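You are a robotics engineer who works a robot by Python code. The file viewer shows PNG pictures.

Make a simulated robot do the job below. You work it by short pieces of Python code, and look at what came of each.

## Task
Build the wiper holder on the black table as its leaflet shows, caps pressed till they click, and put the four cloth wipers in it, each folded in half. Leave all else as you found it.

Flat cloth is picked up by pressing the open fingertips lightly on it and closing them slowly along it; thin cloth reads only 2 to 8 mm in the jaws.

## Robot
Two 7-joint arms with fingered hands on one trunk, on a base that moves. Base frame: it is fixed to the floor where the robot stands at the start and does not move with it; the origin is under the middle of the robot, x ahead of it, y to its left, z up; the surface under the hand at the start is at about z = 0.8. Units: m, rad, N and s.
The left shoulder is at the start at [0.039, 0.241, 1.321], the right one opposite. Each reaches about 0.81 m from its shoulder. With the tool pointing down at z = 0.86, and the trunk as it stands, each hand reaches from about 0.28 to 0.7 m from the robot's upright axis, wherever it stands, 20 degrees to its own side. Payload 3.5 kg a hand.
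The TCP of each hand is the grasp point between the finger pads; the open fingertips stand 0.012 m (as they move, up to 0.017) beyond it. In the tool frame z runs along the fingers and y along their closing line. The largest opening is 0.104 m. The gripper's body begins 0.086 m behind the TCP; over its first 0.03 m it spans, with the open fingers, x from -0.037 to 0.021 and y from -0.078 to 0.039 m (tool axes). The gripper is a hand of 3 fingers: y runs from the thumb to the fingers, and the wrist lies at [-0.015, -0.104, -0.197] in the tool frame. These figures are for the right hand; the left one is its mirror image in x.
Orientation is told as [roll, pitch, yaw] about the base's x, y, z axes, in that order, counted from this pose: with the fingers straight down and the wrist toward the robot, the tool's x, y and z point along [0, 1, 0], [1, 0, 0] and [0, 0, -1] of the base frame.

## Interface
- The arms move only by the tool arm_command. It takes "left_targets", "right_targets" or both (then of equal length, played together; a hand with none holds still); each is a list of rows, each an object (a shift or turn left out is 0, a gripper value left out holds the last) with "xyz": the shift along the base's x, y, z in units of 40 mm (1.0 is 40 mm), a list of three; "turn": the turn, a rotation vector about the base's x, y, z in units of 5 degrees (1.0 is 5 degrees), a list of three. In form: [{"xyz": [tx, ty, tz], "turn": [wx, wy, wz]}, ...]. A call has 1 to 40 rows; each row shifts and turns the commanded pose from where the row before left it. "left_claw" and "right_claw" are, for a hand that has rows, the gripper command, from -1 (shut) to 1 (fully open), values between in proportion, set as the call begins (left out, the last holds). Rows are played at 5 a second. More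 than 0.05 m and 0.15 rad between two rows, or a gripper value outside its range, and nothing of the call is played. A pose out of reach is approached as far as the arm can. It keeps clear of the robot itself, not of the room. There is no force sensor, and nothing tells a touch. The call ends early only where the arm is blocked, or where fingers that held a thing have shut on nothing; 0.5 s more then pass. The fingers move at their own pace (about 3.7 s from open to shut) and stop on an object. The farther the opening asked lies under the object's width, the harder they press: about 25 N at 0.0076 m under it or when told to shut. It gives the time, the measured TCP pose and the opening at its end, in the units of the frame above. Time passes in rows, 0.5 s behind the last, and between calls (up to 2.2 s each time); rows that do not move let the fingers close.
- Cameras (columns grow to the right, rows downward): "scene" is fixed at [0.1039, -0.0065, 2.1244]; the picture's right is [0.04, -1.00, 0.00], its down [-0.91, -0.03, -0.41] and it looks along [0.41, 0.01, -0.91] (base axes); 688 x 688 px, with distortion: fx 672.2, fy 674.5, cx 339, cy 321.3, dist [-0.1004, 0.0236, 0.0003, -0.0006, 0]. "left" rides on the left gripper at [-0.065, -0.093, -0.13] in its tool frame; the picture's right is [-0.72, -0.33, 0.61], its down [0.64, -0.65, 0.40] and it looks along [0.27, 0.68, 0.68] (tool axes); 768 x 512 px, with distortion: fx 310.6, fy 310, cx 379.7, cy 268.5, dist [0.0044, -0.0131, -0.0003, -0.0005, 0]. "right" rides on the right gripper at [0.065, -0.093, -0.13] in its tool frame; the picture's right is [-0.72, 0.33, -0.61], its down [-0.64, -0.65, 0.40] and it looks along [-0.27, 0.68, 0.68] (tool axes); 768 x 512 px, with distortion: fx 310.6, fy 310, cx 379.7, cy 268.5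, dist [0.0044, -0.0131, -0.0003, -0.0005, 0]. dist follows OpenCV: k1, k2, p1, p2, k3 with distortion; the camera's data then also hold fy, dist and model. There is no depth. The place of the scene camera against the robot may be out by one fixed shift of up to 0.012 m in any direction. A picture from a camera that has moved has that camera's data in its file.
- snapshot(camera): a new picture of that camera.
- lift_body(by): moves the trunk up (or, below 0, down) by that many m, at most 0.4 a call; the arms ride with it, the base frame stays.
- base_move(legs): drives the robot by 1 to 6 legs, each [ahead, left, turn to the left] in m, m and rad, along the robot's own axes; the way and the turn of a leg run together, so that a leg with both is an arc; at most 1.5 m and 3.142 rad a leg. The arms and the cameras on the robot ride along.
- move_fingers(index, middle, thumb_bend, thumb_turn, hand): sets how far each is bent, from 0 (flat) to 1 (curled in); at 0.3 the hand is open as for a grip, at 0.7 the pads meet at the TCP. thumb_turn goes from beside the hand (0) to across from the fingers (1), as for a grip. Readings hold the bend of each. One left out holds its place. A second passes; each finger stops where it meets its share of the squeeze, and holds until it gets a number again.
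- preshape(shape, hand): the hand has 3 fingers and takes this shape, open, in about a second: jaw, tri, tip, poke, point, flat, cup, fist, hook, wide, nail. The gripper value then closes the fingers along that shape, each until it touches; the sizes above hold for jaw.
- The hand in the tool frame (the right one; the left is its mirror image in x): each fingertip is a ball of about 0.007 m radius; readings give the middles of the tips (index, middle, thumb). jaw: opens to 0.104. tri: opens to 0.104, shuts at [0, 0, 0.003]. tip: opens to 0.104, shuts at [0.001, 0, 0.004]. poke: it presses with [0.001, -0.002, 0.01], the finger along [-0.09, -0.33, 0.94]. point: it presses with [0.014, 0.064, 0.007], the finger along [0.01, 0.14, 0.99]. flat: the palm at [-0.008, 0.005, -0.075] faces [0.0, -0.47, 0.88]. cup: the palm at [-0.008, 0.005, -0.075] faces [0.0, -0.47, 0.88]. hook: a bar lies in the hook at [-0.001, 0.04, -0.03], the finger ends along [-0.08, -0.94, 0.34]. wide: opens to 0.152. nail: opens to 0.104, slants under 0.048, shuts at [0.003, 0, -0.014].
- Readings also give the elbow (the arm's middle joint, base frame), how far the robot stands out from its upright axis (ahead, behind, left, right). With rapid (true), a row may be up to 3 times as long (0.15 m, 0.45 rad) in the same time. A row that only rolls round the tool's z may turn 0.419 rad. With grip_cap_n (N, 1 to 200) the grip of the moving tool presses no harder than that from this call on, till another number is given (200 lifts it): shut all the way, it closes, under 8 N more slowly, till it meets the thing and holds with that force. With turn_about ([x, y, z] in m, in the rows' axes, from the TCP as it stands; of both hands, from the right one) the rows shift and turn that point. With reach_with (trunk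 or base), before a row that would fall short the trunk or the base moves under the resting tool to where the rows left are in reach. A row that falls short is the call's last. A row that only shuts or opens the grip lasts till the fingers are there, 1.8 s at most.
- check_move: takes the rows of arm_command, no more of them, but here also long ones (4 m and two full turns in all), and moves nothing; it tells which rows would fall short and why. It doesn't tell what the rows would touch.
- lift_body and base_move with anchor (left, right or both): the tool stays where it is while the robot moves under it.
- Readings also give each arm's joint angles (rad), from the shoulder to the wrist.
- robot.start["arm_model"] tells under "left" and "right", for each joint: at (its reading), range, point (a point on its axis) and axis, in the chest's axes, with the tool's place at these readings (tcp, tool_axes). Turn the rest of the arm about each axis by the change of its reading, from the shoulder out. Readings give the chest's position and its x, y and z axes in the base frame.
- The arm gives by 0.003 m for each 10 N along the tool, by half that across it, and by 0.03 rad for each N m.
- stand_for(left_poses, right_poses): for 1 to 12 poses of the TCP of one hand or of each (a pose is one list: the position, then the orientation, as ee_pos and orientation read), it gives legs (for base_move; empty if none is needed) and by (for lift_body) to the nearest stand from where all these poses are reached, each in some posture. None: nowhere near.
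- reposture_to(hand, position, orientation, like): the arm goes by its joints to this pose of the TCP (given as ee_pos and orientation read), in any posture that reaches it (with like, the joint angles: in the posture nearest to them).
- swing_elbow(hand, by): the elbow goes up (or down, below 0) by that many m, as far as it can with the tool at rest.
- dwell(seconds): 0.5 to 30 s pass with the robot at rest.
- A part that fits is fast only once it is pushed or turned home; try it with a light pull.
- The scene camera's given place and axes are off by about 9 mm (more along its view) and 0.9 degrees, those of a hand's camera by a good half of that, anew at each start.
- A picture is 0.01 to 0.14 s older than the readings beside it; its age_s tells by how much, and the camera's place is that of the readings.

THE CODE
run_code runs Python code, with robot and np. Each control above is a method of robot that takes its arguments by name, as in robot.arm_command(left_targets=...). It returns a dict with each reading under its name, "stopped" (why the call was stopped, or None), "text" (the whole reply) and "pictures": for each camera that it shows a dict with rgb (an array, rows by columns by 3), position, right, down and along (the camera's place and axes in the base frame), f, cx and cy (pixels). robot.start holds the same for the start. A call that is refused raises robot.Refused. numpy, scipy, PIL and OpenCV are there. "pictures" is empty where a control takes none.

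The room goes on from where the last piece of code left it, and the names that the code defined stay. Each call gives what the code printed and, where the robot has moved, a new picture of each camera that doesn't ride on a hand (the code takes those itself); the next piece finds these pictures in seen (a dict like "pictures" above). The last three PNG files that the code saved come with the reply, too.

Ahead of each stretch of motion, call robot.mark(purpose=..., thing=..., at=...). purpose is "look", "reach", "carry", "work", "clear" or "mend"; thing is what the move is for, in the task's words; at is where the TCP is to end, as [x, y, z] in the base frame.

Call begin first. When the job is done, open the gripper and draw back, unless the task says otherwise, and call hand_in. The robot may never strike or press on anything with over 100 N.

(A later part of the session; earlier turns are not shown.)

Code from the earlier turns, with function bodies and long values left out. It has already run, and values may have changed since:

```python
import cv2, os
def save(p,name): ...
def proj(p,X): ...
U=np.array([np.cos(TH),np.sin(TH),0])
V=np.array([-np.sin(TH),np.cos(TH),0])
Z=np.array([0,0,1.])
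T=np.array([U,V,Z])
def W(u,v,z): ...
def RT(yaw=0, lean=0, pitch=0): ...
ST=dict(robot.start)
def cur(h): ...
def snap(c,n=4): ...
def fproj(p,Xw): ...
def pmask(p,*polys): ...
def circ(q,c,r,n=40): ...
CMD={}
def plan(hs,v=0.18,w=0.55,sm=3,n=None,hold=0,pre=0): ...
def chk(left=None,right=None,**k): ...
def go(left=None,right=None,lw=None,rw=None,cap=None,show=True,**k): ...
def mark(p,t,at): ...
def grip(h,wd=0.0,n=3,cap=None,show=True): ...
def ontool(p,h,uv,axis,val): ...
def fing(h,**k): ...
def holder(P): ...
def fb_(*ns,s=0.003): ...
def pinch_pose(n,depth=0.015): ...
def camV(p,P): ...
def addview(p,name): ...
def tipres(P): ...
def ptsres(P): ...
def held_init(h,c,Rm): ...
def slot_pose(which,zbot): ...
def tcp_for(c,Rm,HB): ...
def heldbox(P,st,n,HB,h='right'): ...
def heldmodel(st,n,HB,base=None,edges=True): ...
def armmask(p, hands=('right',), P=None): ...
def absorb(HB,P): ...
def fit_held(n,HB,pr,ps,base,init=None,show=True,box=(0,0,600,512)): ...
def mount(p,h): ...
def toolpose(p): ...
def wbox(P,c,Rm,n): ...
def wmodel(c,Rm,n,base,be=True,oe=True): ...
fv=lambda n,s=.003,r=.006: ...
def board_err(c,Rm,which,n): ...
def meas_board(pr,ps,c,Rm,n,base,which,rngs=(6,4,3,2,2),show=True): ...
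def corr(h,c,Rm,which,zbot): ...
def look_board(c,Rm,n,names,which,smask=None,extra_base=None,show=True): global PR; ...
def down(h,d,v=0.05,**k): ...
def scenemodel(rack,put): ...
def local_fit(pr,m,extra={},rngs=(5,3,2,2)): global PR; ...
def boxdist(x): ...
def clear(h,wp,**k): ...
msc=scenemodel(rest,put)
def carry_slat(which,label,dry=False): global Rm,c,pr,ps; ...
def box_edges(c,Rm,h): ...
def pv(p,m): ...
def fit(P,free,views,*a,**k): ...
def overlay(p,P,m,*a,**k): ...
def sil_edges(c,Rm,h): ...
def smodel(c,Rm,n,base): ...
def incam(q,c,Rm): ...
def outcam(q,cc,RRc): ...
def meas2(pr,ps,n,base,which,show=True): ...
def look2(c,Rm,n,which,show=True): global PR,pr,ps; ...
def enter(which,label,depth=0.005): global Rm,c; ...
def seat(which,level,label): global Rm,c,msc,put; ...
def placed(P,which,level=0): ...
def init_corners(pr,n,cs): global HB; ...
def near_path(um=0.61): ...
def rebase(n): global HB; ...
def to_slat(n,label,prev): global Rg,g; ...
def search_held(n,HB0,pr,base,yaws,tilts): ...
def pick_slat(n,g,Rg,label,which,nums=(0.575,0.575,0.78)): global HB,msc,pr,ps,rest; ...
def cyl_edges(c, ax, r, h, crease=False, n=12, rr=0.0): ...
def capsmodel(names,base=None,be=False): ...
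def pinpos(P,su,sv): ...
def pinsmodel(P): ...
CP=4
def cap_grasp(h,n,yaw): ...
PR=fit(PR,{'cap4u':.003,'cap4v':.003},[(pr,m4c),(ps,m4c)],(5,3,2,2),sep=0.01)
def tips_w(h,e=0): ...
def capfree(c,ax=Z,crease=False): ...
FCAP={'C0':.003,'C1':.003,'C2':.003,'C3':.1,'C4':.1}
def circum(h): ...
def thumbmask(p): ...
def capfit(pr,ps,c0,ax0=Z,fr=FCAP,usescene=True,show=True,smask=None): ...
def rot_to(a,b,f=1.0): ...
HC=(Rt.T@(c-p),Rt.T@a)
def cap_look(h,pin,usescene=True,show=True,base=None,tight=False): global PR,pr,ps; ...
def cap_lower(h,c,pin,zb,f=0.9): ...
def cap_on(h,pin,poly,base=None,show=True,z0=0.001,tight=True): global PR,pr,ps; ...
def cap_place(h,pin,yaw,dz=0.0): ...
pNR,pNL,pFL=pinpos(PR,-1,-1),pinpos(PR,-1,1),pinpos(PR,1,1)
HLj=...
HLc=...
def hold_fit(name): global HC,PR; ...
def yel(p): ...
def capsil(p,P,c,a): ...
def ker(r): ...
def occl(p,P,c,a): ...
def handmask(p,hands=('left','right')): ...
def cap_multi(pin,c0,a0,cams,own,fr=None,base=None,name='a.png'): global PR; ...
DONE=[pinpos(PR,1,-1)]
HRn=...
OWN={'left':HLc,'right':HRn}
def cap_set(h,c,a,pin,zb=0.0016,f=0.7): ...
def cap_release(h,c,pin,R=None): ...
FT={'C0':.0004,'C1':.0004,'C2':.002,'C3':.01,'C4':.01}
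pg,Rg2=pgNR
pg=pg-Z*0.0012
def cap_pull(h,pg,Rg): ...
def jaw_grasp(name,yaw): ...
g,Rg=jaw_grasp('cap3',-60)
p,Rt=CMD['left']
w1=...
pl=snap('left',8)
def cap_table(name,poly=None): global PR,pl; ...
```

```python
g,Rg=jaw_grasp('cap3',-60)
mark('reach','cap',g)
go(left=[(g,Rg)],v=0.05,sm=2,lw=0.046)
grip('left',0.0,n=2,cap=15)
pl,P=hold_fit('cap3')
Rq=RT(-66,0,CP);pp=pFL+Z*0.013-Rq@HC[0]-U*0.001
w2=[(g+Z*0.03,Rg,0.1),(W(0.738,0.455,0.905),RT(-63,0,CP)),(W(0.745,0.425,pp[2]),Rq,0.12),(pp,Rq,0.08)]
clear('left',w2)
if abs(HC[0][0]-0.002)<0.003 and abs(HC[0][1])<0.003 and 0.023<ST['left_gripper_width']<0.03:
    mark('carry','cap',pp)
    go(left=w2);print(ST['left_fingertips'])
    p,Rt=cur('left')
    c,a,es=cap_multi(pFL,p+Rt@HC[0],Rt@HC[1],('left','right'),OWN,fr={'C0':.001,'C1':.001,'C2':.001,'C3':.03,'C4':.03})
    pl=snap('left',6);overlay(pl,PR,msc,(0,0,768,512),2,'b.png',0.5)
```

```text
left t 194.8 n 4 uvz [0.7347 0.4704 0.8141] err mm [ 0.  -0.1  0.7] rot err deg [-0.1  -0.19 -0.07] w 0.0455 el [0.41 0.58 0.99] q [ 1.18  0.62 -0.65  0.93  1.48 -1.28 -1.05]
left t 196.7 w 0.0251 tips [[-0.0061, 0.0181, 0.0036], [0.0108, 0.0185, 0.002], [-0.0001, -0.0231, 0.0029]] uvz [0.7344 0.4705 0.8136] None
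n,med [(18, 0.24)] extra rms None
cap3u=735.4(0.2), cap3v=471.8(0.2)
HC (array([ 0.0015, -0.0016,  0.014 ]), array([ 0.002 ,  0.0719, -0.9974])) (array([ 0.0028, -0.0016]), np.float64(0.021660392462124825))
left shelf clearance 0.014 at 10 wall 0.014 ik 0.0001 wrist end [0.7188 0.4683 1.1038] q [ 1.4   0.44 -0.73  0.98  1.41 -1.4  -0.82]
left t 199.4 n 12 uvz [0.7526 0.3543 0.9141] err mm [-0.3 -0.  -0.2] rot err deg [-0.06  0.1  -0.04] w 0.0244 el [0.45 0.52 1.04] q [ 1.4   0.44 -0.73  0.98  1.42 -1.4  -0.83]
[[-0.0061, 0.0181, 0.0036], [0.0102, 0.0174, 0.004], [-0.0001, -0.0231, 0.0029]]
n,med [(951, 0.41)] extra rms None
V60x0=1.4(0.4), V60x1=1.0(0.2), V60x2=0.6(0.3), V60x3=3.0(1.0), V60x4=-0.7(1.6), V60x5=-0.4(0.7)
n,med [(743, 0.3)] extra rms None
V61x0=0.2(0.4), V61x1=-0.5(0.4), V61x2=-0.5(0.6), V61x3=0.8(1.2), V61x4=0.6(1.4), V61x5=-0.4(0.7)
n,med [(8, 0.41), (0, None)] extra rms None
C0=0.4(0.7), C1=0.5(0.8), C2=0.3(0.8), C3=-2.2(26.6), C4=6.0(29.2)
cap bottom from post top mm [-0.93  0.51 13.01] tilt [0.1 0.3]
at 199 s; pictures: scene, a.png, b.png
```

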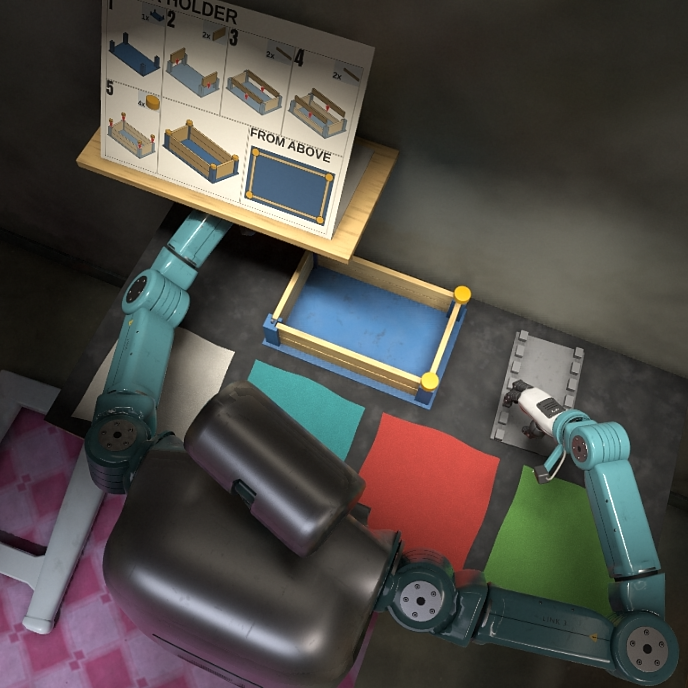

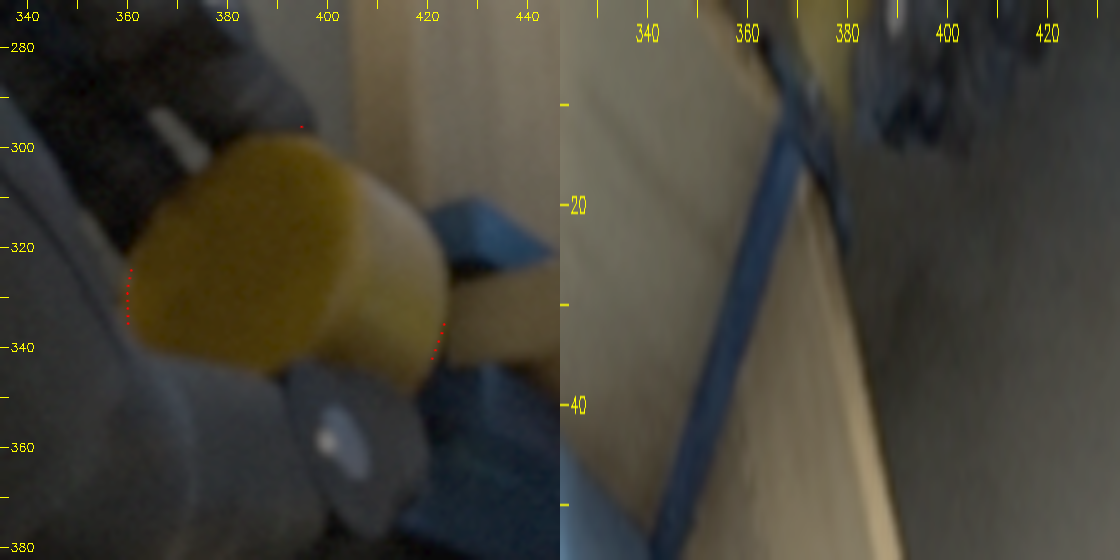

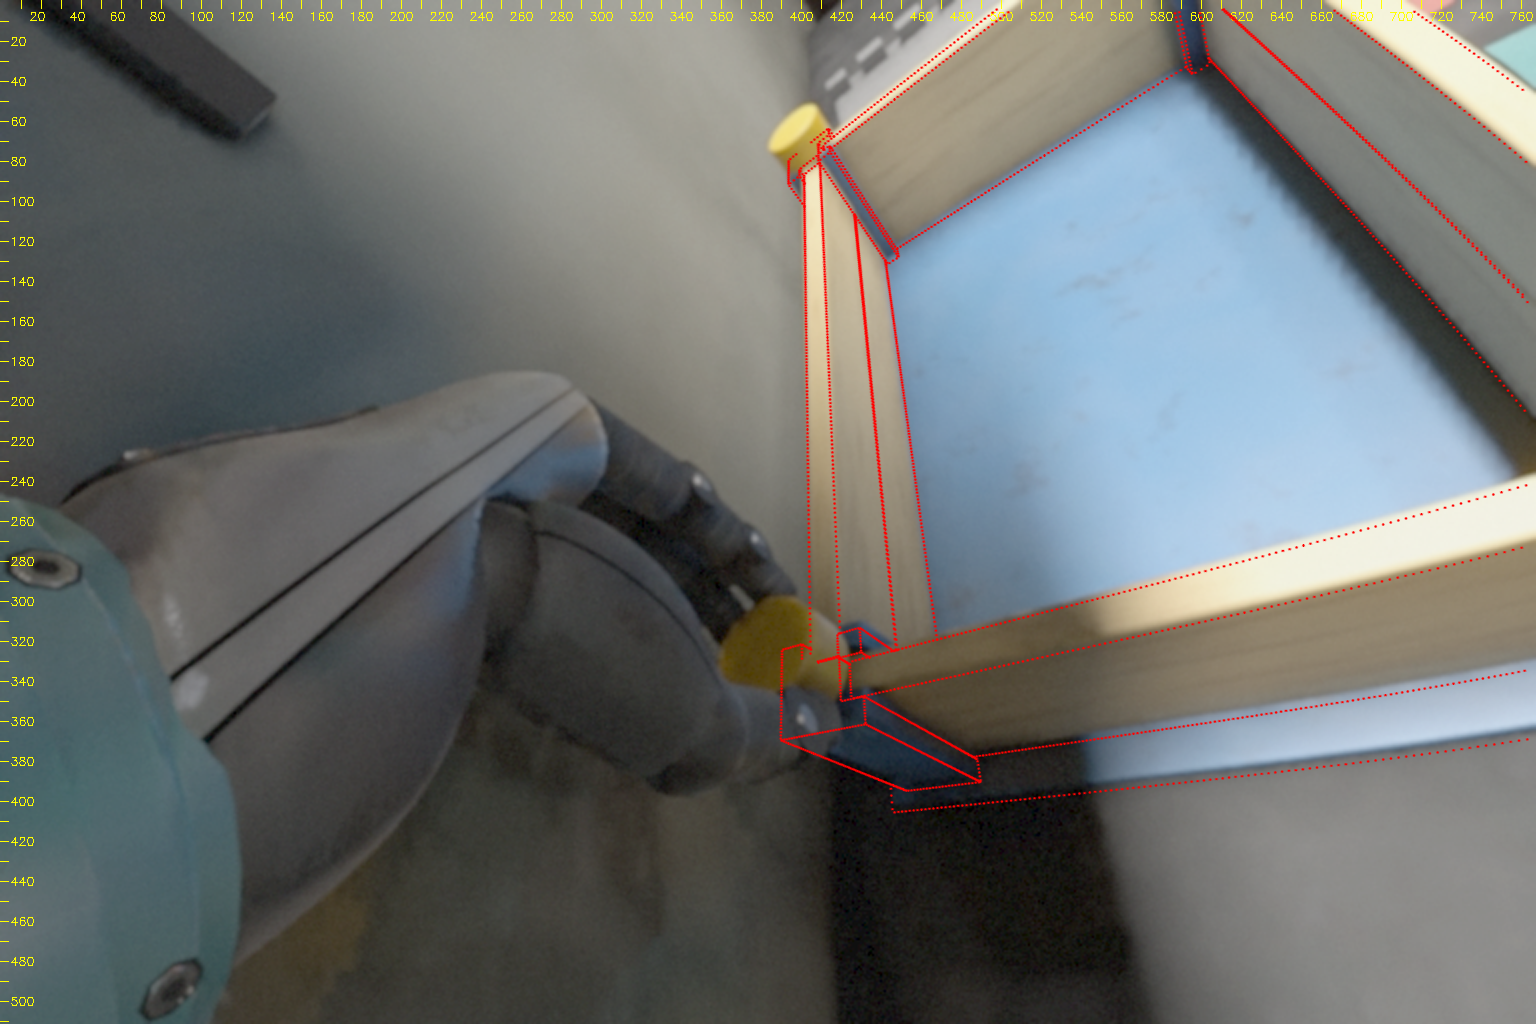

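```python
def cap_left(pin,c0,a0,poly,fr,carried=True):
    global PR
    p=snap('left',12);pmask(p,poly);m0=p['mask'].copy();q=camV(p,PR)
    for cc in [c0]+DONE:
        if (cc-q['position'])@q['along']>0.04:
            uv,ok=fproj(q,circ(q,cc+Z*0.008,0.022))
            if np.all(ok):cv2.fillConvexPoly(p['mask'],uv.astype(np.int32),1)
    e=local_fit(p,msc)
    if carried:
        p0={k:v for k,v in p.items() if k!='id'};c0,A0=outcam(camV(p,PR),*incam(camV(p0,PR),c0,np.c_[a0,a0,a0]));a0=A0[:,0]
        print('prior',np.round(T@(c0-pin)*1e3,2))
    pn=dict(p);pn['mask']=m0;mf=capfree(c0,a0);zz={k:0 for k in FCAP}
    P=fit(PR,fr,[(pn,mf)],(4,3,2,2),mean=zz,sep=0.01)
    c=c0+W(P['C0'],P['C1'],P['C2']);a=a0+U*P['C3']+V*P['C4'];a/=np.linalg.norm(a)
    print('cap bottom from post top mm',np.round(T@(c-pin)*1e3,2),'tilt',np.round(np.degrees((T@a)[:2]),1))
    cx,cy=proj(camV(pn,PR),c+a*0.008).astype(int);A=overlay(pn,P,mf,(cx-56,cy-56,cx+56,cy+56),7,None,0.45);B=overlay(p,P,msc,(cx-56,cy-56,cx+56,cy+56),7,None,0.45)
    save(np.hstack([A,B]),'a.png');return c,a,e
p,Rt=cur('left')
c,a,e=cap_left(pFL,p+Rt@HC[0],Rt@HC[1],HLc,{'C0':.0006,'C1':.0006,'C2':.0006,'C3':.02,'C4':.02})
```

```text
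n,med [(961, 0.41)] extra rms None
V62x0=1.4(0.4), V62x1=1.1(0.2), V62x2=0.5(0.3), V62x3=2.7(1.0), V62x4=-0.6(1.6), V62x5=-0.2(0.7)
prior [-0.45  1.81 13.01]
n,med [(48, 0.27)] extra rms None
C0=-0.1(0.3), C1=0.2(0.3), C2=-0.3(0.4), C3=-6.4(14.6), C4=-12.8(15.2)
cap bottom from post top mm [-0.56  1.99 12.73] tilt [-0.1 -0.9]
at 199 s; pictures: a.png
```

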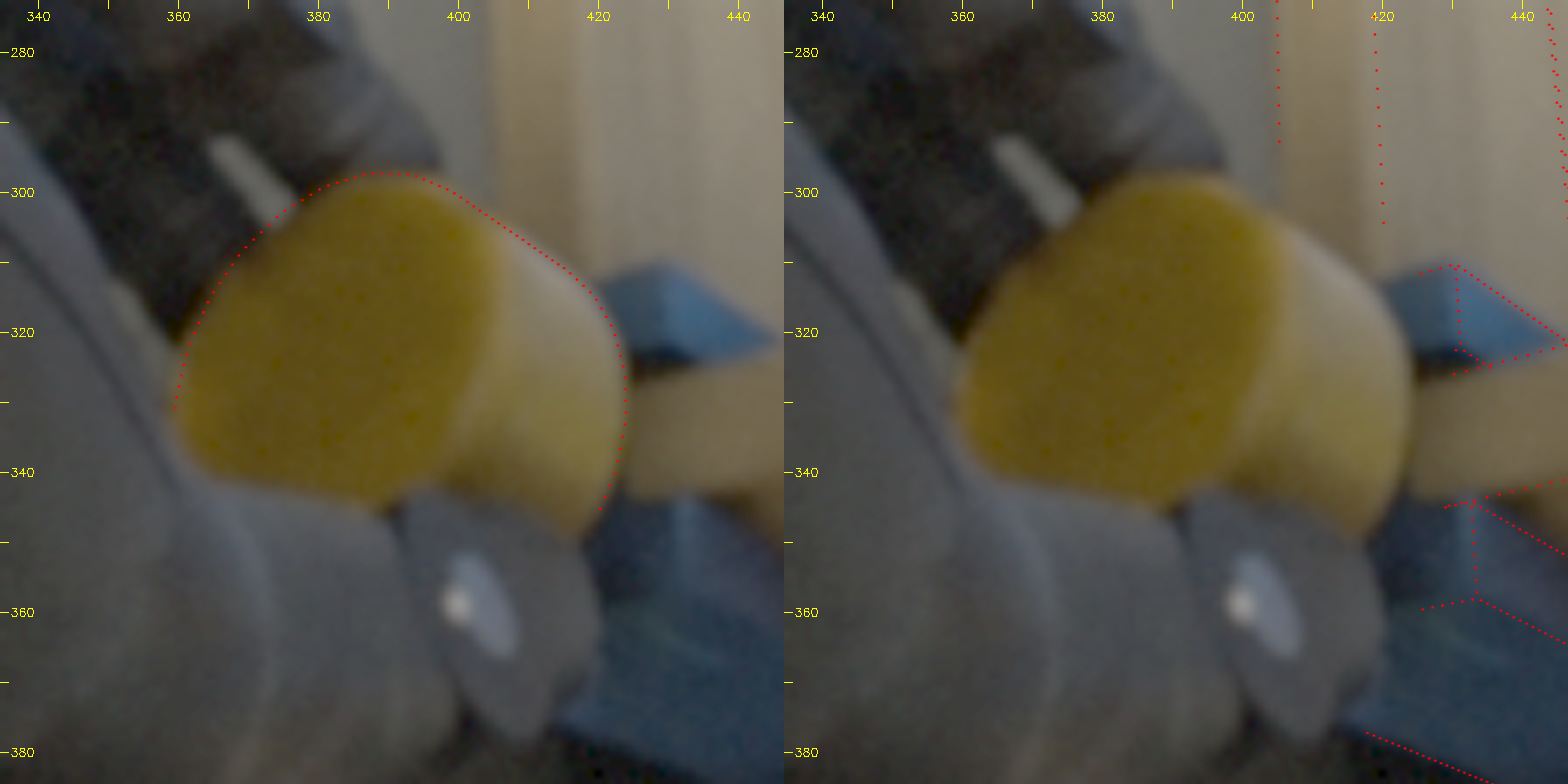

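```python
c=c-V*0.0003
c2,a2=cap_set('left',c,a,pFL,zb=0.0014,f=0.5)
p,Rt=cur('left')
c,a,e=cap_left(pFL,p+Rt@HC[0],Rt@HC[1],HLc,{'C0':.001,'C1':.001,'C2':.001,'C3':.03,'C4':.03})
```

```text
left t 200.5 n 4 uvz [0.7531 0.353  0.9033] err mm [-0.3  0.3  0.3] rot err deg [-0.13 -0.18  0.01] w 0.0248 el [0.45 0.52 1.03] q [ 1.38  0.44 -0.73  0.98  1.42 -1.37 -0.84]
[[-0.0061, 0.0181, 0.0036], [0.0102, 0.0174, 0.004], [-0.0001, -0.0231, 0.0029]]
n,med [(930, 0.48)] extra rms None
V63x0=1.0(0.4), V63x1=-0.5(0.2), V63x2=1.5(0.2), V63x3=4.2(0.9), V63x4=-0.9(1.6), V63x5=-1.5(0.8)
prior [ 0.22 -1.14  3.13]
n,med [(44, 0.25)] extra rms None
C0=0.0(0.5), C1=0.1(0.5), C2=-0.2(0.6), C3=-22.9(19.6), C4=-26.8(20.0)
cap bottom from post top mm [ 0.23 -1.04  2.9 ] tilt [-1.3 -1.3]
at 201 s; pictures: scene, a.png
```

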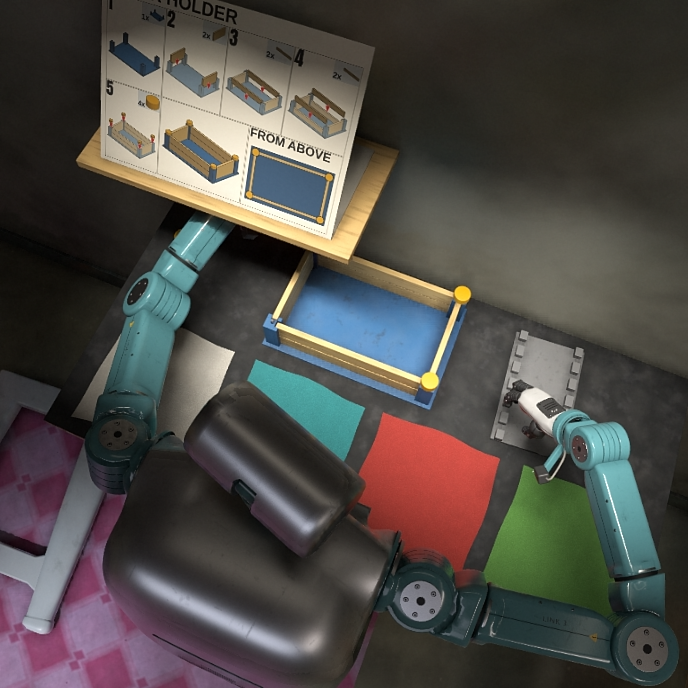

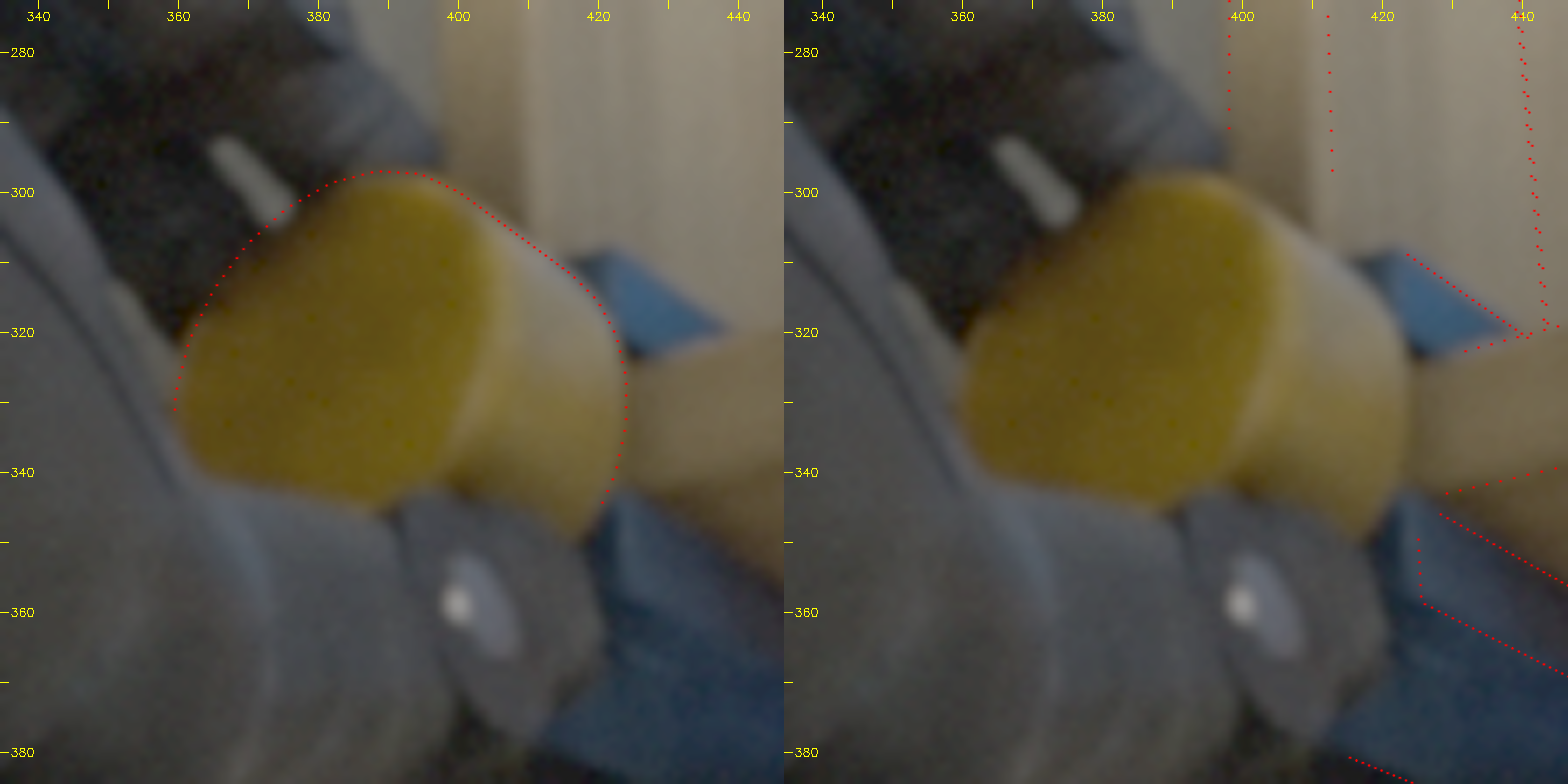

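```python
pgFL=CMD['left'];p,Rt=pgFL
Rn=RT(-66,0,8);off=Rn@np.array([0.0017,0.001,0.0035])
pa=pFL-off*[1,1,0]-U*0.0005;pa[2]=0.9153
w=[(p+Z*0.012,Rt,0.06),(pa+Z*0.0075,Rn,0.04)]
clear('left',w,sm=2)
mark('work','cap',pa-Z*0.0135)
go(left=w,sm=2,pre=2,lw=0.042);print(ST['left_fingertips'])
c,a,e=cap_left(pFL,pFL+Z*0.0016,Z,HLj,FT,False)
```

```text
left shelf clearance 0.014 at 2 wall 0.013 ik 0.0001 wrist end [0.713  0.482  1.1037] q [ 1.37  0.47 -0.69  1.02  1.46 -1.37 -0.84]
left t 203.2 n 6 uvz [0.7523 0.3566 0.9229] err mm [-0.   0.5  0.1] rot err deg [-0.03 -0.14 -0.02] w 0.0406 el [0.45 0.53 1.03] q [ 1.37  0.47 -0.68  1.02  1.45 -1.38 -0.84]
[[-0.0063, 0.0283, 0.004], [0.0115, 0.0277, 0.0043], [0.0007, -0.0292, 0.0028]]
n,med [(960, 0.46)] extra rms None
V64x0=1.0(0.4), V64x1=-1.0(0.2), V64x2=0.5(0.3), V64x3=6.2(1.0), V64x4=-2.3(1.6), V64x5=-1.3(0.8)
n,med [(52, 0.32)] extra rms None
C0=-0.3(0.3), C1=-0.5(0.3), C2=0.6(0.4), C3=1.6(9.2), C4=-1.7(9.3)
cap bottom from post top mm [-0.25 -0.46  2.19] tilt [ 0.1 -0.1]
at 203 s; pictures: scene, a.png
```

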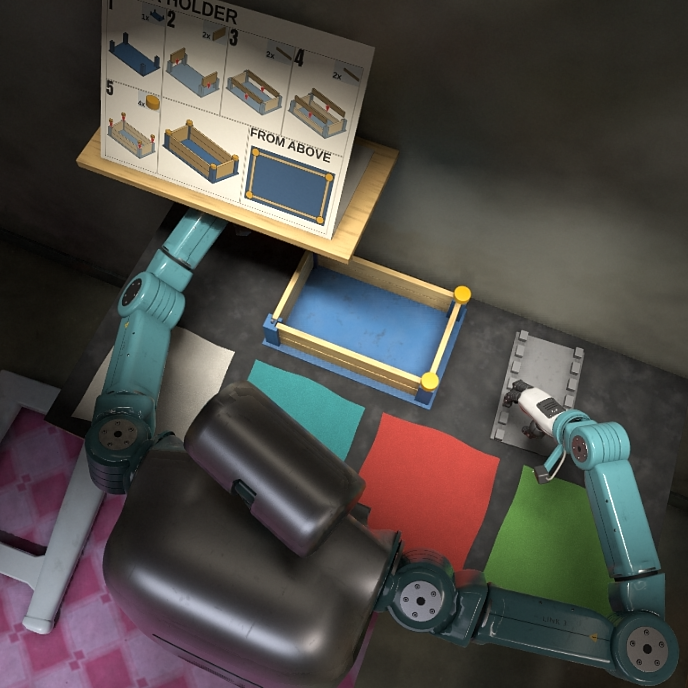

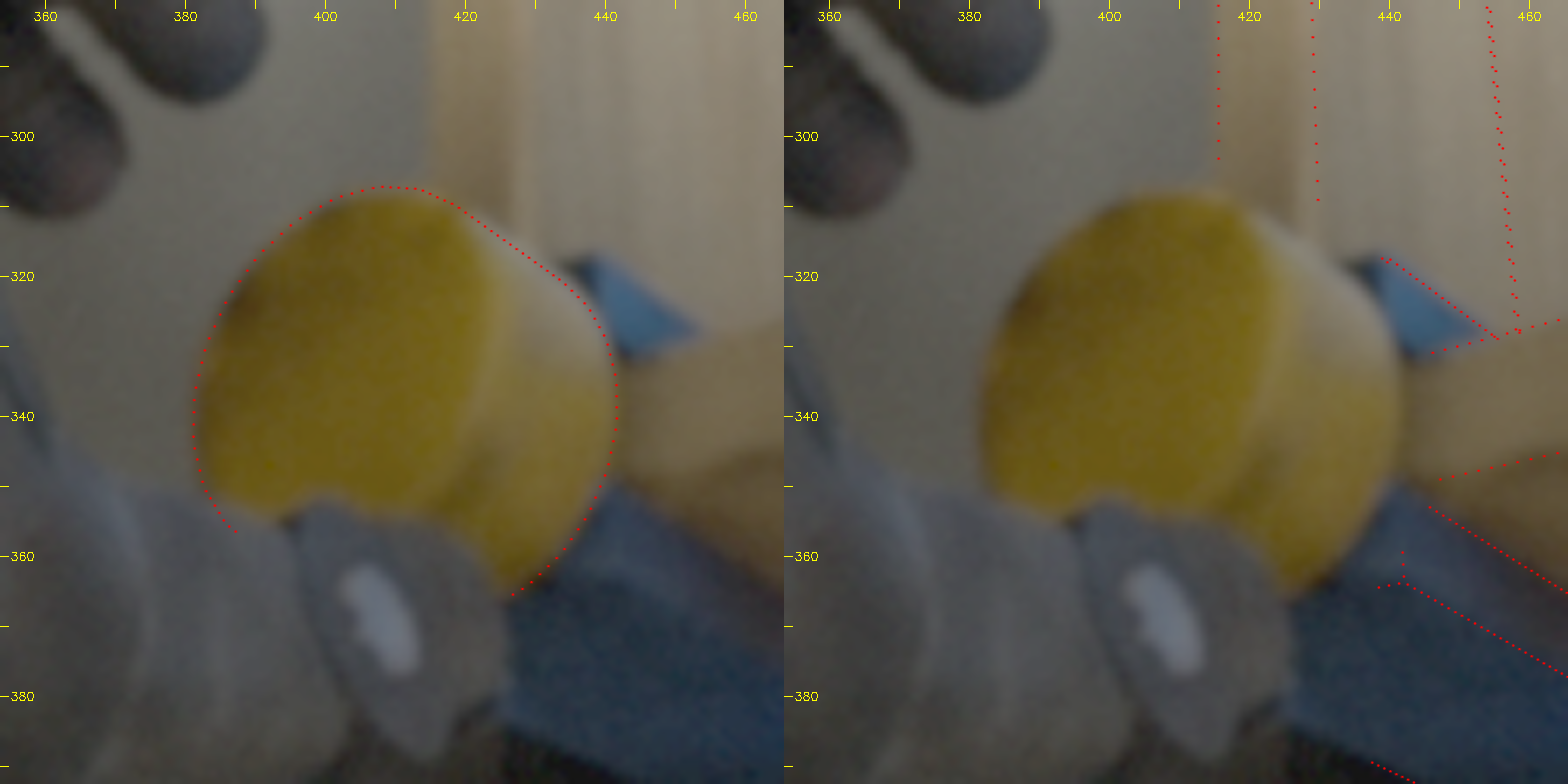

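```python
go(left=[(pa,Rn,0.02),(pa-Z*0.0135,Rn,0.018)],sm=2,pre=3,lw=0.0);print(ST['left_fingertips'],ST['left_bend'])
give=(cur('left')[0]-CMD['left'][0])[2];print('give',give)
if give<0.0132:
    p,Rt=CMD['left'];go(left=[(p-Z*min(0.003,0.0145-give),Rt,0.012)],sm=1);print(ST['left_fingertips'])
p,Rt=CMD['left']
go(left=[(pa+Z*0.0075,Rn,0.06)],sm=2,lw=0.043,hold=3);print(ST['left_fingertips'])
c,a,e=cap_left(pFL,pFL+Z*0.0008,Z,HLj,FT,False)
```

```text
left t 206.7 n 10 uvz [0.7522 0.3562 0.9159] err mm [-0.1  0.  14.1] rot err deg [-0.59 -0.7   0.02] w 0.0 el [0.45 0.53 1.02] q [ 1.35  0.46 -0.68  1.01  1.45 -1.36 -0.86]
[[-0.0082, 0.0008, 0.0037], [0.01, 0.0031, 0.0031], [0.001, -0.0006, -0.0005]] [0.71, 0.71, 0.72, 1.0]
give 0.014100000000000001
left t 208.2 n 6 uvz [0.7522 0.3563 0.9222] err mm [-0.1  0.1 -0.6] rot err deg [-0.03 -0.14 -0.02] w 0.0426 el [0.45 0.53 1.03] q [ 1.37  0.46 -0.68  1.02  1.45 -1.38 -0.84]
[[-0.0058, 0.0285, 0.0035], [0.011, 0.0267, 0.0041], [-0.0002, -0.0302, 0.0032]]
n,med [(968, 0.4)] extra rms None
V65x0=1.1(0.4), V65x1=-0.4(0.2), V65x2=0.9(0.3), V65x3=3.9(0.9), V65x4=-0.9(1.6), V65x5=-1.0(0.8)
n,med [(52, 0.39)] extra rms None
C0=-0.3(0.3), C1=-0.4(0.3), C2=0.1(0.4), C3=1.4(9.3), C4=-1.1(9.3)
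cap bottom from post top mm [-0.3  -0.41  0.86] tilt [ 0.1 -0.1]
at 208 s; pictures: scene, a.png
```

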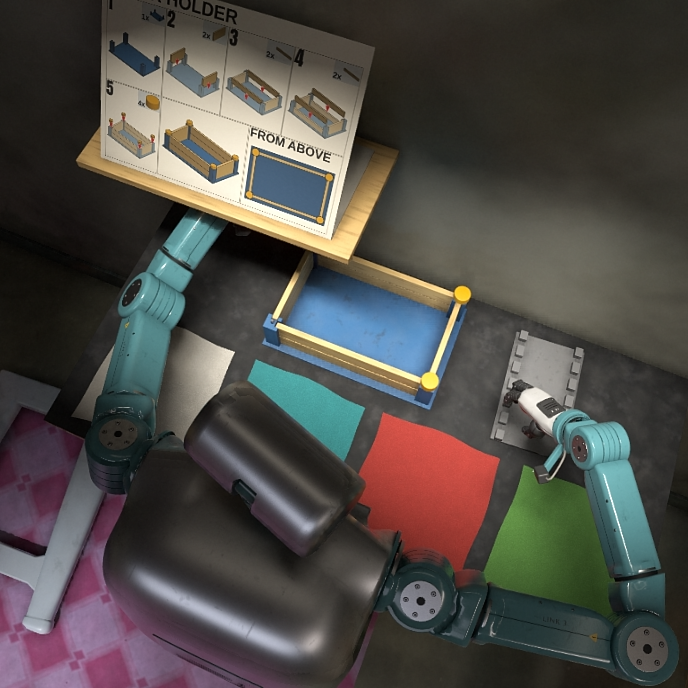

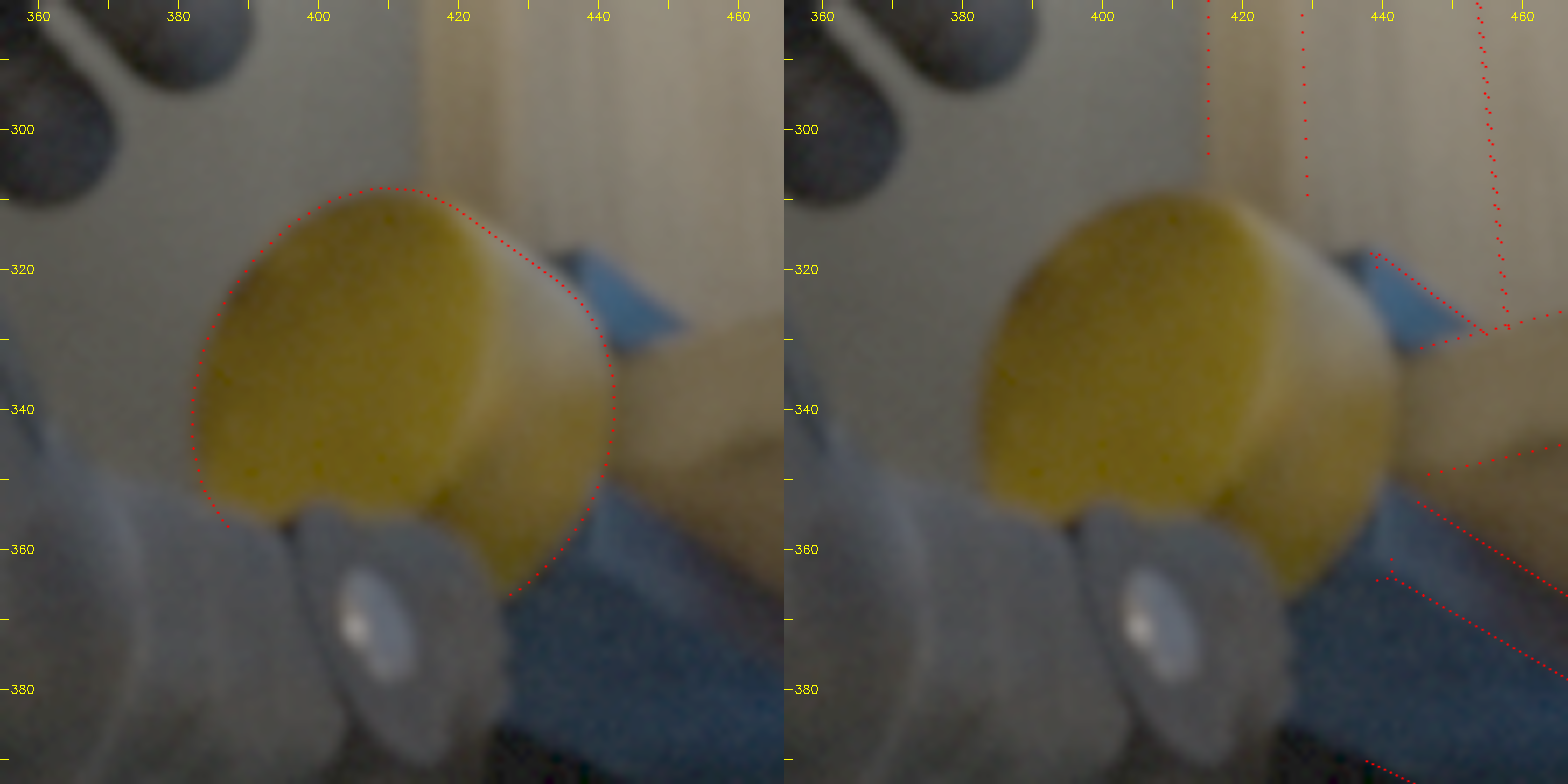

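```python
pg,Rg2=pgFL;pg=pg-Z*0.0014+V*0.0005
cap_pull('left',pg,Rg2)
c,a,e=cap_left(pFL,pFL+Z*0.0008,Z,HLc,FT,False)
```

```text
left t 209.4 n 4 uvz [0.753  0.3534 0.9015] err mm [-0.5  0.2 -0.1] rot err deg [ 0.01 -0.06 -0.05] w 0.0422 el [0.45 0.52 1.03] q [ 1.37  0.43 -0.72  0.97  1.41 -1.38 -0.85]
left t 211.0 w 0.0241 tips [[-0.0074, 0.018, 0.005], [0.0106, 0.018, 0.0035], [0.0003, -0.0226, 0.0032]] uvz [0.7531 0.3537 0.9008] None
left t 211.7 n 1 uvz [0.753  0.3536 0.901 ] err mm [-0.4  0.4 -3.1] rot err deg [ 0.06  0.09 -0.06] w 0.0238 el [0.45 0.52 1.03] q [ 1.37  0.43 -0.72  0.97  1.41 -1.38 -0.85]
rose mm 0.19999999999997797 tips [[0. 0. 0.]
 [0. 0. 0.]
 [0. 0. 0.]]
n,med [(913, 0.43)] extra rms None
V66x0=1.1(0.4), V66x1=-0.6(0.2), V66x2=1.1(0.2), V66x3=4.0(0.9), V66x4=-1.2(1.6), V66x5=-1.3(0.8)
n,med [(46, 0.33)] extra rms None
C0=-0.5(0.3), C1=-0.6(0.3), C2=0.8(0.4), C3=-3.9(9.2), C4=-3.4(9.1)
cap bottom from post top mm [-0.51 -0.59  1.57] tilt [-0.2 -0.2]
at 212 s; pictures: scene, a.png
```

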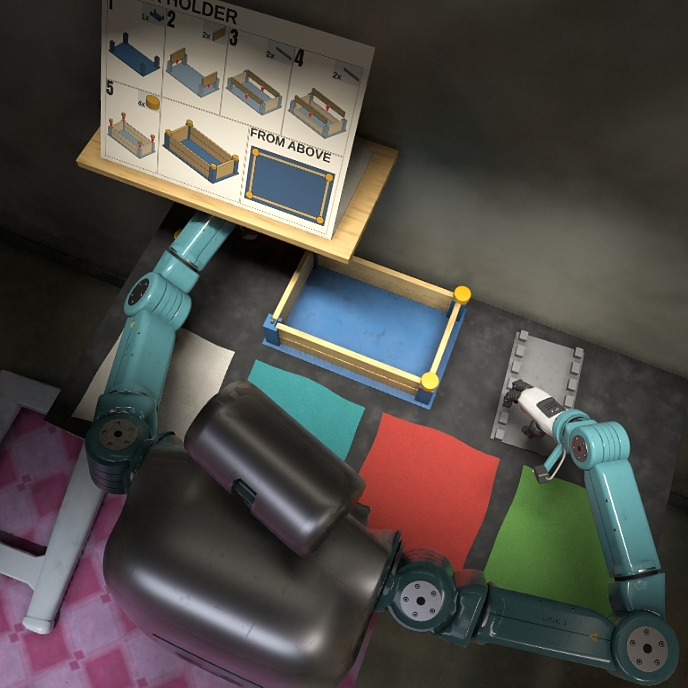

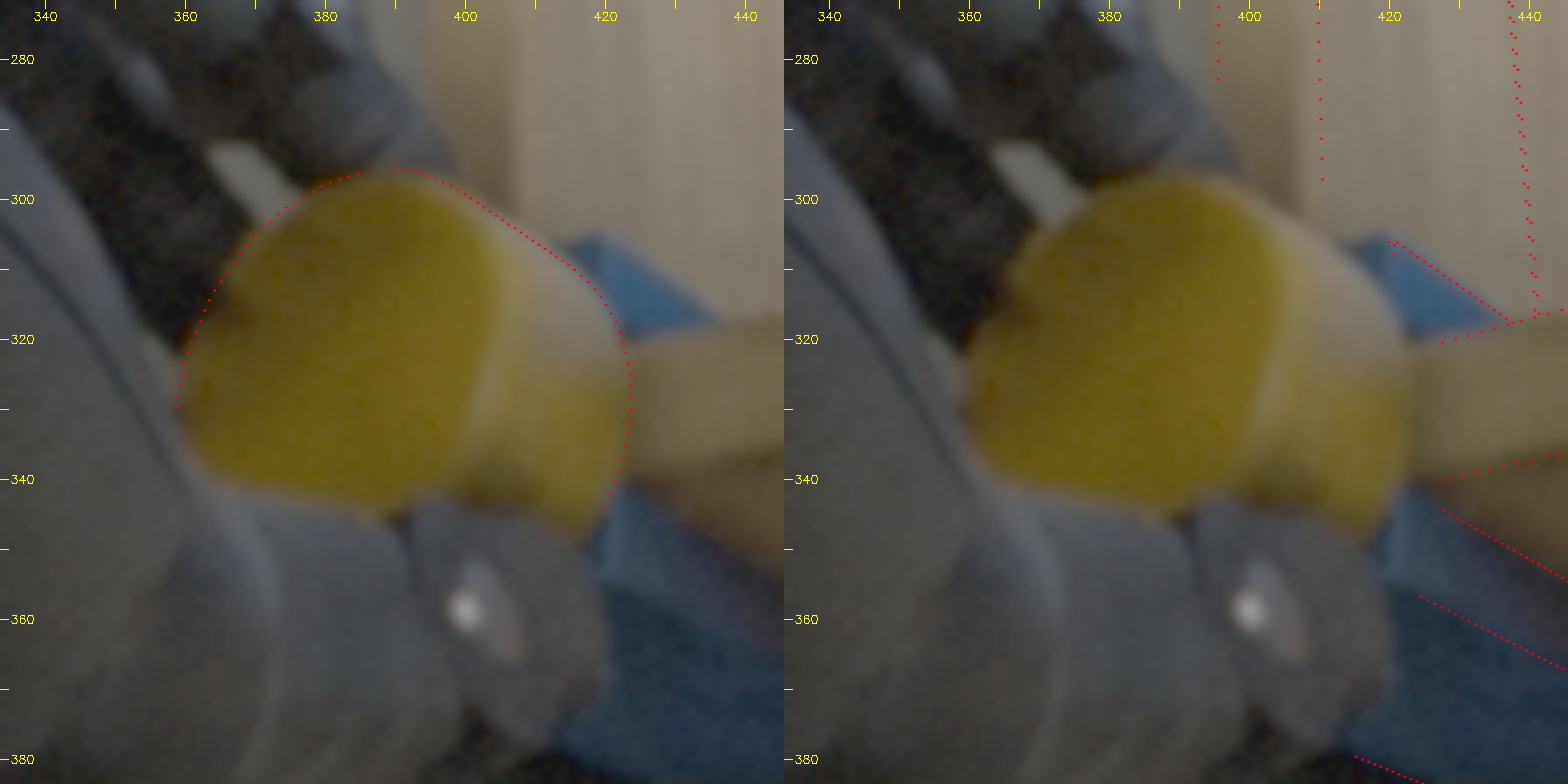

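```python
DONE.append(pFL)
g,Rg=jaw_grasp('cap2',-28)
p,Rt=CMD['left']
w1=[(p+Z*0.010,Rt,0.06),(p+Z*0.0195+V*0.002,RT(-66,0,8),0.04),(W(0.745,0.41,0.9235),RT(-62,0,10),0.12),(W(0.72,0.52,0.895),RT(-46,0,7)),(g+Z*0.035-V*0.015,Rg),(g+Z*0.022,Rg,0.08)]
clear('left',w1,sm=2);chk(left=w1,sm=2)
st,tr,a_=plan({'left':w1},sm=2);print(np.array([T@x[0] for x in tr['left']]))
```

```text
left shelf clearance 0.014 at 1 wall 0.013 ik 0.0001 wrist end [0.5987 0.7218 1.0248] q [ 0.96  0.97 -0.46  1.1   1.46 -1.13 -0.71]
14 rows; ['every row is in reach']
[[0.7535 0.3533 0.9096]
 [0.7535 0.3542 0.9188]
 [0.752  0.3648 0.9231]
 [0.7487 0.386  0.9236]
 [0.7444 0.4108 0.9217]
 [0.7381 0.4406 0.9156]
 [0.7307 0.4731 0.9072]
 [0.7233 0.5056 0.8986]
 [0.7164 0.5375 0.8881]
 [0.7099 0.5689 0.8757]
 [0.7034 0.6003 0.8633]
 [0.6979 0.6287 0.8512]
 [0.6956 0.6472 0.8404]
 [0.6956 0.653  0.8354]]
at 212 s; pictures: scene
```

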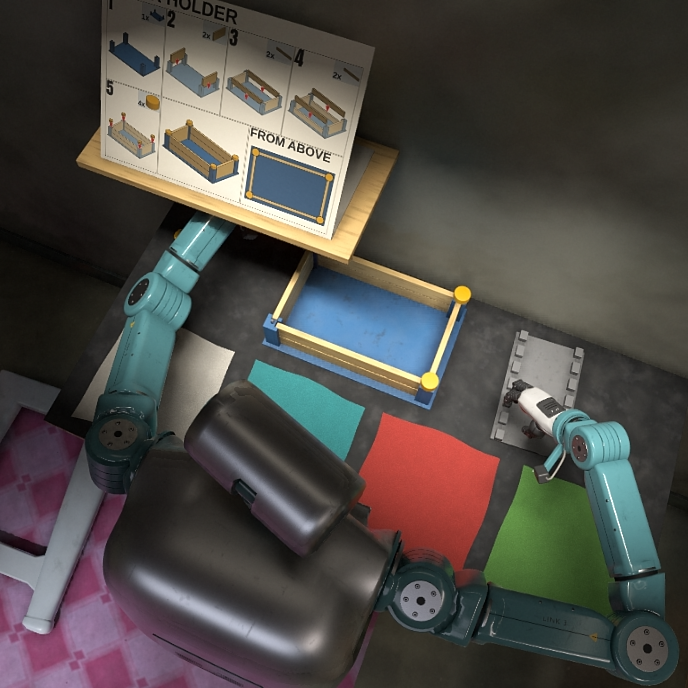

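```python
mark('reach','cap',g+Z*0.022)
go(left=w1,sm=2,pre=2,lw=0.046)
print(ST['left_fingertips'])
cap_table('cap2')
```

```text
left t 216.2 n 16 uvz [0.6957 0.653  0.8343] err mm [ 0.   0.  -1.1] rot err deg [ 0.01 -0.21 -0.15] w 0.0465 el [0.33 0.66 1.01] q [ 0.97  0.99 -0.49  1.1   1.49 -1.11 -0.71]
[[-0.0064, 0.0292, 0.0038], [0.012, 0.03, 0.0038], [-0.0002, -0.0307, 0.0033]]
n,med [(13, 0.19)] extra rms None
cap2u=694.3(0.4), cap2v=653.5(0.1)
moved mm -2.4953874647262175 -0.5965770990375985
at 216 s; pictures: scene, a.png
```

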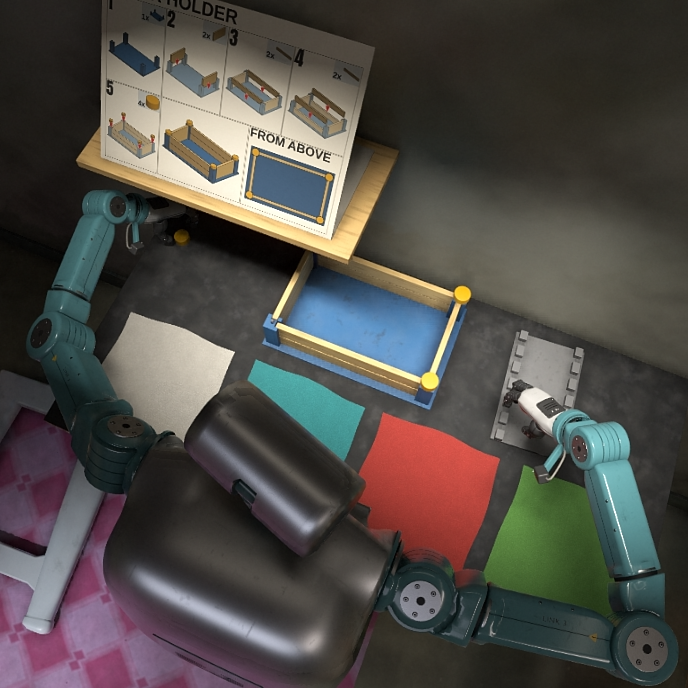

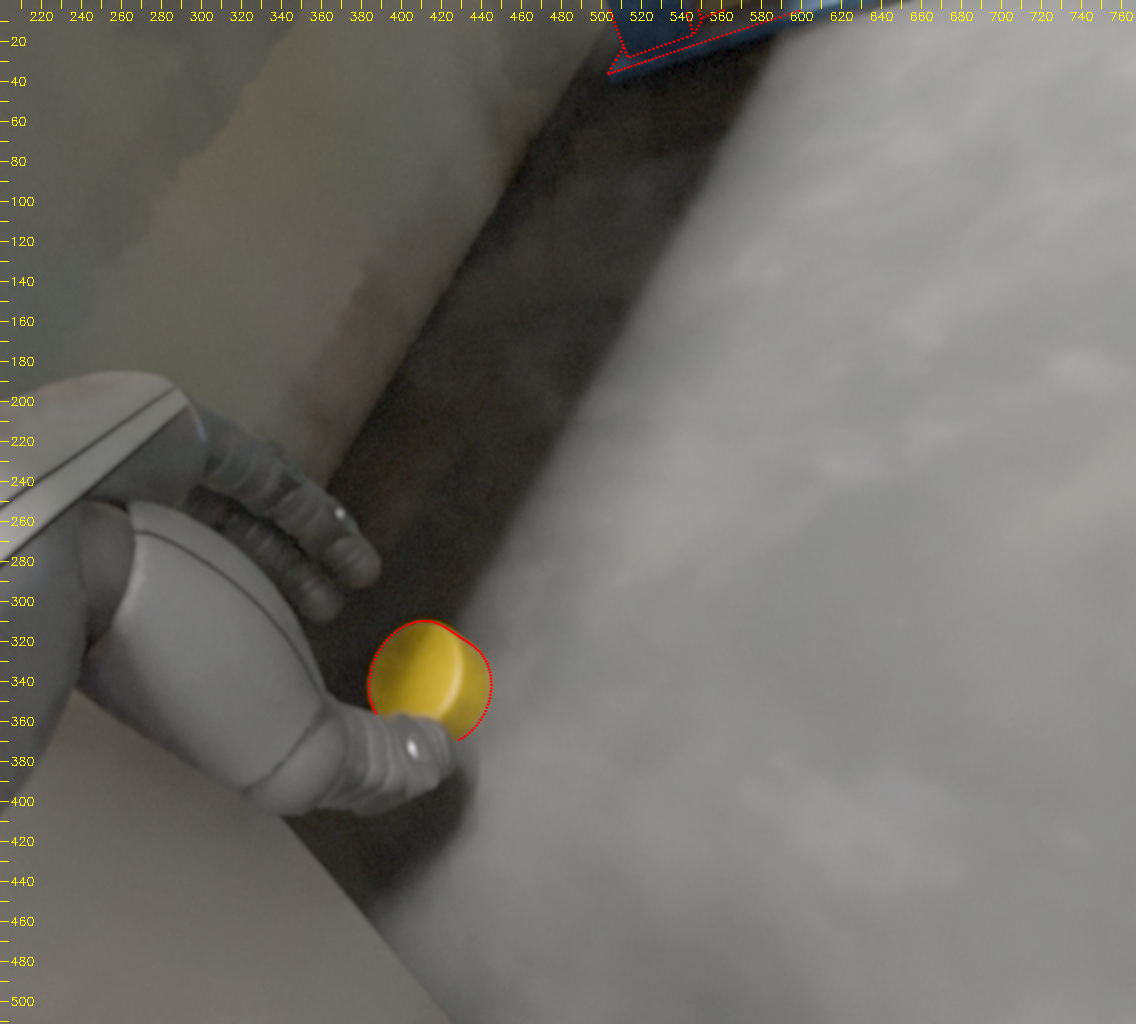

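```python
g,Rg=jaw_grasp('cap2',-28);g=g+Z*0.0008
mark('reach','cap',g)
go(left=[(g,Rg)],v=0.05,sm=2)
grip('left',0.0,n=2,cap=15)
pl,P=hold_fit('cap2')
Rq=RT(-55,0,CP);pp=pNL+Z*0.014-Rq@HC[0]
w2=[(g+Z*0.03,Rg,0.1),(W(0.61,0.52,0.905),RT(-42,0,CP)),(W(0.562,0.425,pp[2]+0.006),Rq),(pp,Rq,0.1)]
clear('left',w2);chk(left=w2)
if abs(HC[0][0]-0.002)<0.003 and abs(HC[0][1])<0.003 and 0.022<ST['left_gripper_width']<0.03:
    mark('carry','cap',pp)
    go(left=w2);print(ST['left_fingertips'])
    p,Rt=cur('left')
    c,a,es=cap_multi(pNL,p+Rt@HC[0],Rt@HC[1],('left','right','scene'),OWN,name='b.png')
    cL,aL,e=cap_left(pNL,p+Rt@HC[0],Rt@HC[1],HLc,{'C0':.0006,'C1':.0006,'C2':.0006,'C3':.02,'C4':.02})
```

```text
left t 217.4 n 4 uvz [0.6932 0.6524 0.814 ] err mm [ 0.1 -0.  -0.2] rot err deg [ 0.01 -0.21 -0.15] w 0.0465 el [0.32 0.66 1.  ] q [ 0.93  0.97 -0.49  1.08  1.49 -1.07 -0.74]
left t 219.0 w 0.0281 tips [[-0.0069, 0.0211, 0.004], [0.0105, 0.019, 0.0042], [-0.0009, -0.022, 0.0016]] uvz [0.6934 0.6524 0.8135] None
n,med [(16, 0.16)] extra rms None
cap2u=695.0(0.4), cap2v=652.2(0.1)
HC (array([0.0005, 0.0005, 0.014 ]), array([ 0.003 ,  0.0709, -0.9975])) (array([-0.0006,  0.    ]), np.float64(0.022008543718409317))
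left shelf clearance 0.036 at 7 wall 0.069 ik 0.0001 wrist end [0.4979 0.4615 1.1048] q [ 0.94  0.97 -0.6   2.19  1.33 -1.28 -0.01]
15 rows; ['every row is in reach']
left t 222.4 n 15 uvz [0.5533 0.3561 0.9143] err mm [ 0.2 -0.1 -1. ] rot err deg [-0.18 -0.26  0.09] w 0.0281 el [0.32 0.66 1.  ] q [ 0.94  0.98 -0.61  2.19  1.33 -1.26 -0.01]
[[-0.0059, 0.0199, 0.0034], [0.0114, 0.0181, 0.0041], [0.0005, -0.0224, 0.0029]]
n,med [(927, 0.4)] extra rms None
V67x0=0.2(0.4), V67x1=1.1(0.2), V67x2=0.6(0.5), V67x3=1.1(1.1), V67x4=1.5(1.5), V67x5=-0.8(0.6)
n,med [(751, 0.28)] extra rms None
V68x0=0.1(0.4), V68x1=-0.4(0.4), V68x2=-0.6(0.6), V68x3=0.7(1.2), V68x4=0.4(1.4), V68x5=-0.6(0.7)
n,med [(46, 0.14), (0, None), (30, 0.37)] extra rms None
C0=0.0(0.4), C1=2.1(0.3), C2=-0.3(0.4), C3=-5.9(20.1), C4=-16.3(17.3)
cap bottom from post top mm [ 0.29  1.94 12.8 ] tilt [-0.4 -0.7]
n,med [(925, 0.39)] extra rms None
V69x0=0.2(0.4), V69x1=1.1(0.2), V69x2=0.7(0.5), V69x3=1.3(1.1), V69x4=1.5(1.5), V69x5=-0.8(0.6)
prior [-0.23  0.99 13.51]
n,med [(46, 0.2)] extra rms None
C0=0.2(0.3), C1=0.9(0.2), C2=-0.4(0.4), C3=0.1(14.1), C4=-4.9(13.4)
cap bottom from post top mm [ 0.01  1.92 13.07] tilt [ 0.  -0.1]
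at 222 s; pictures: scene, b.png, a.png
```

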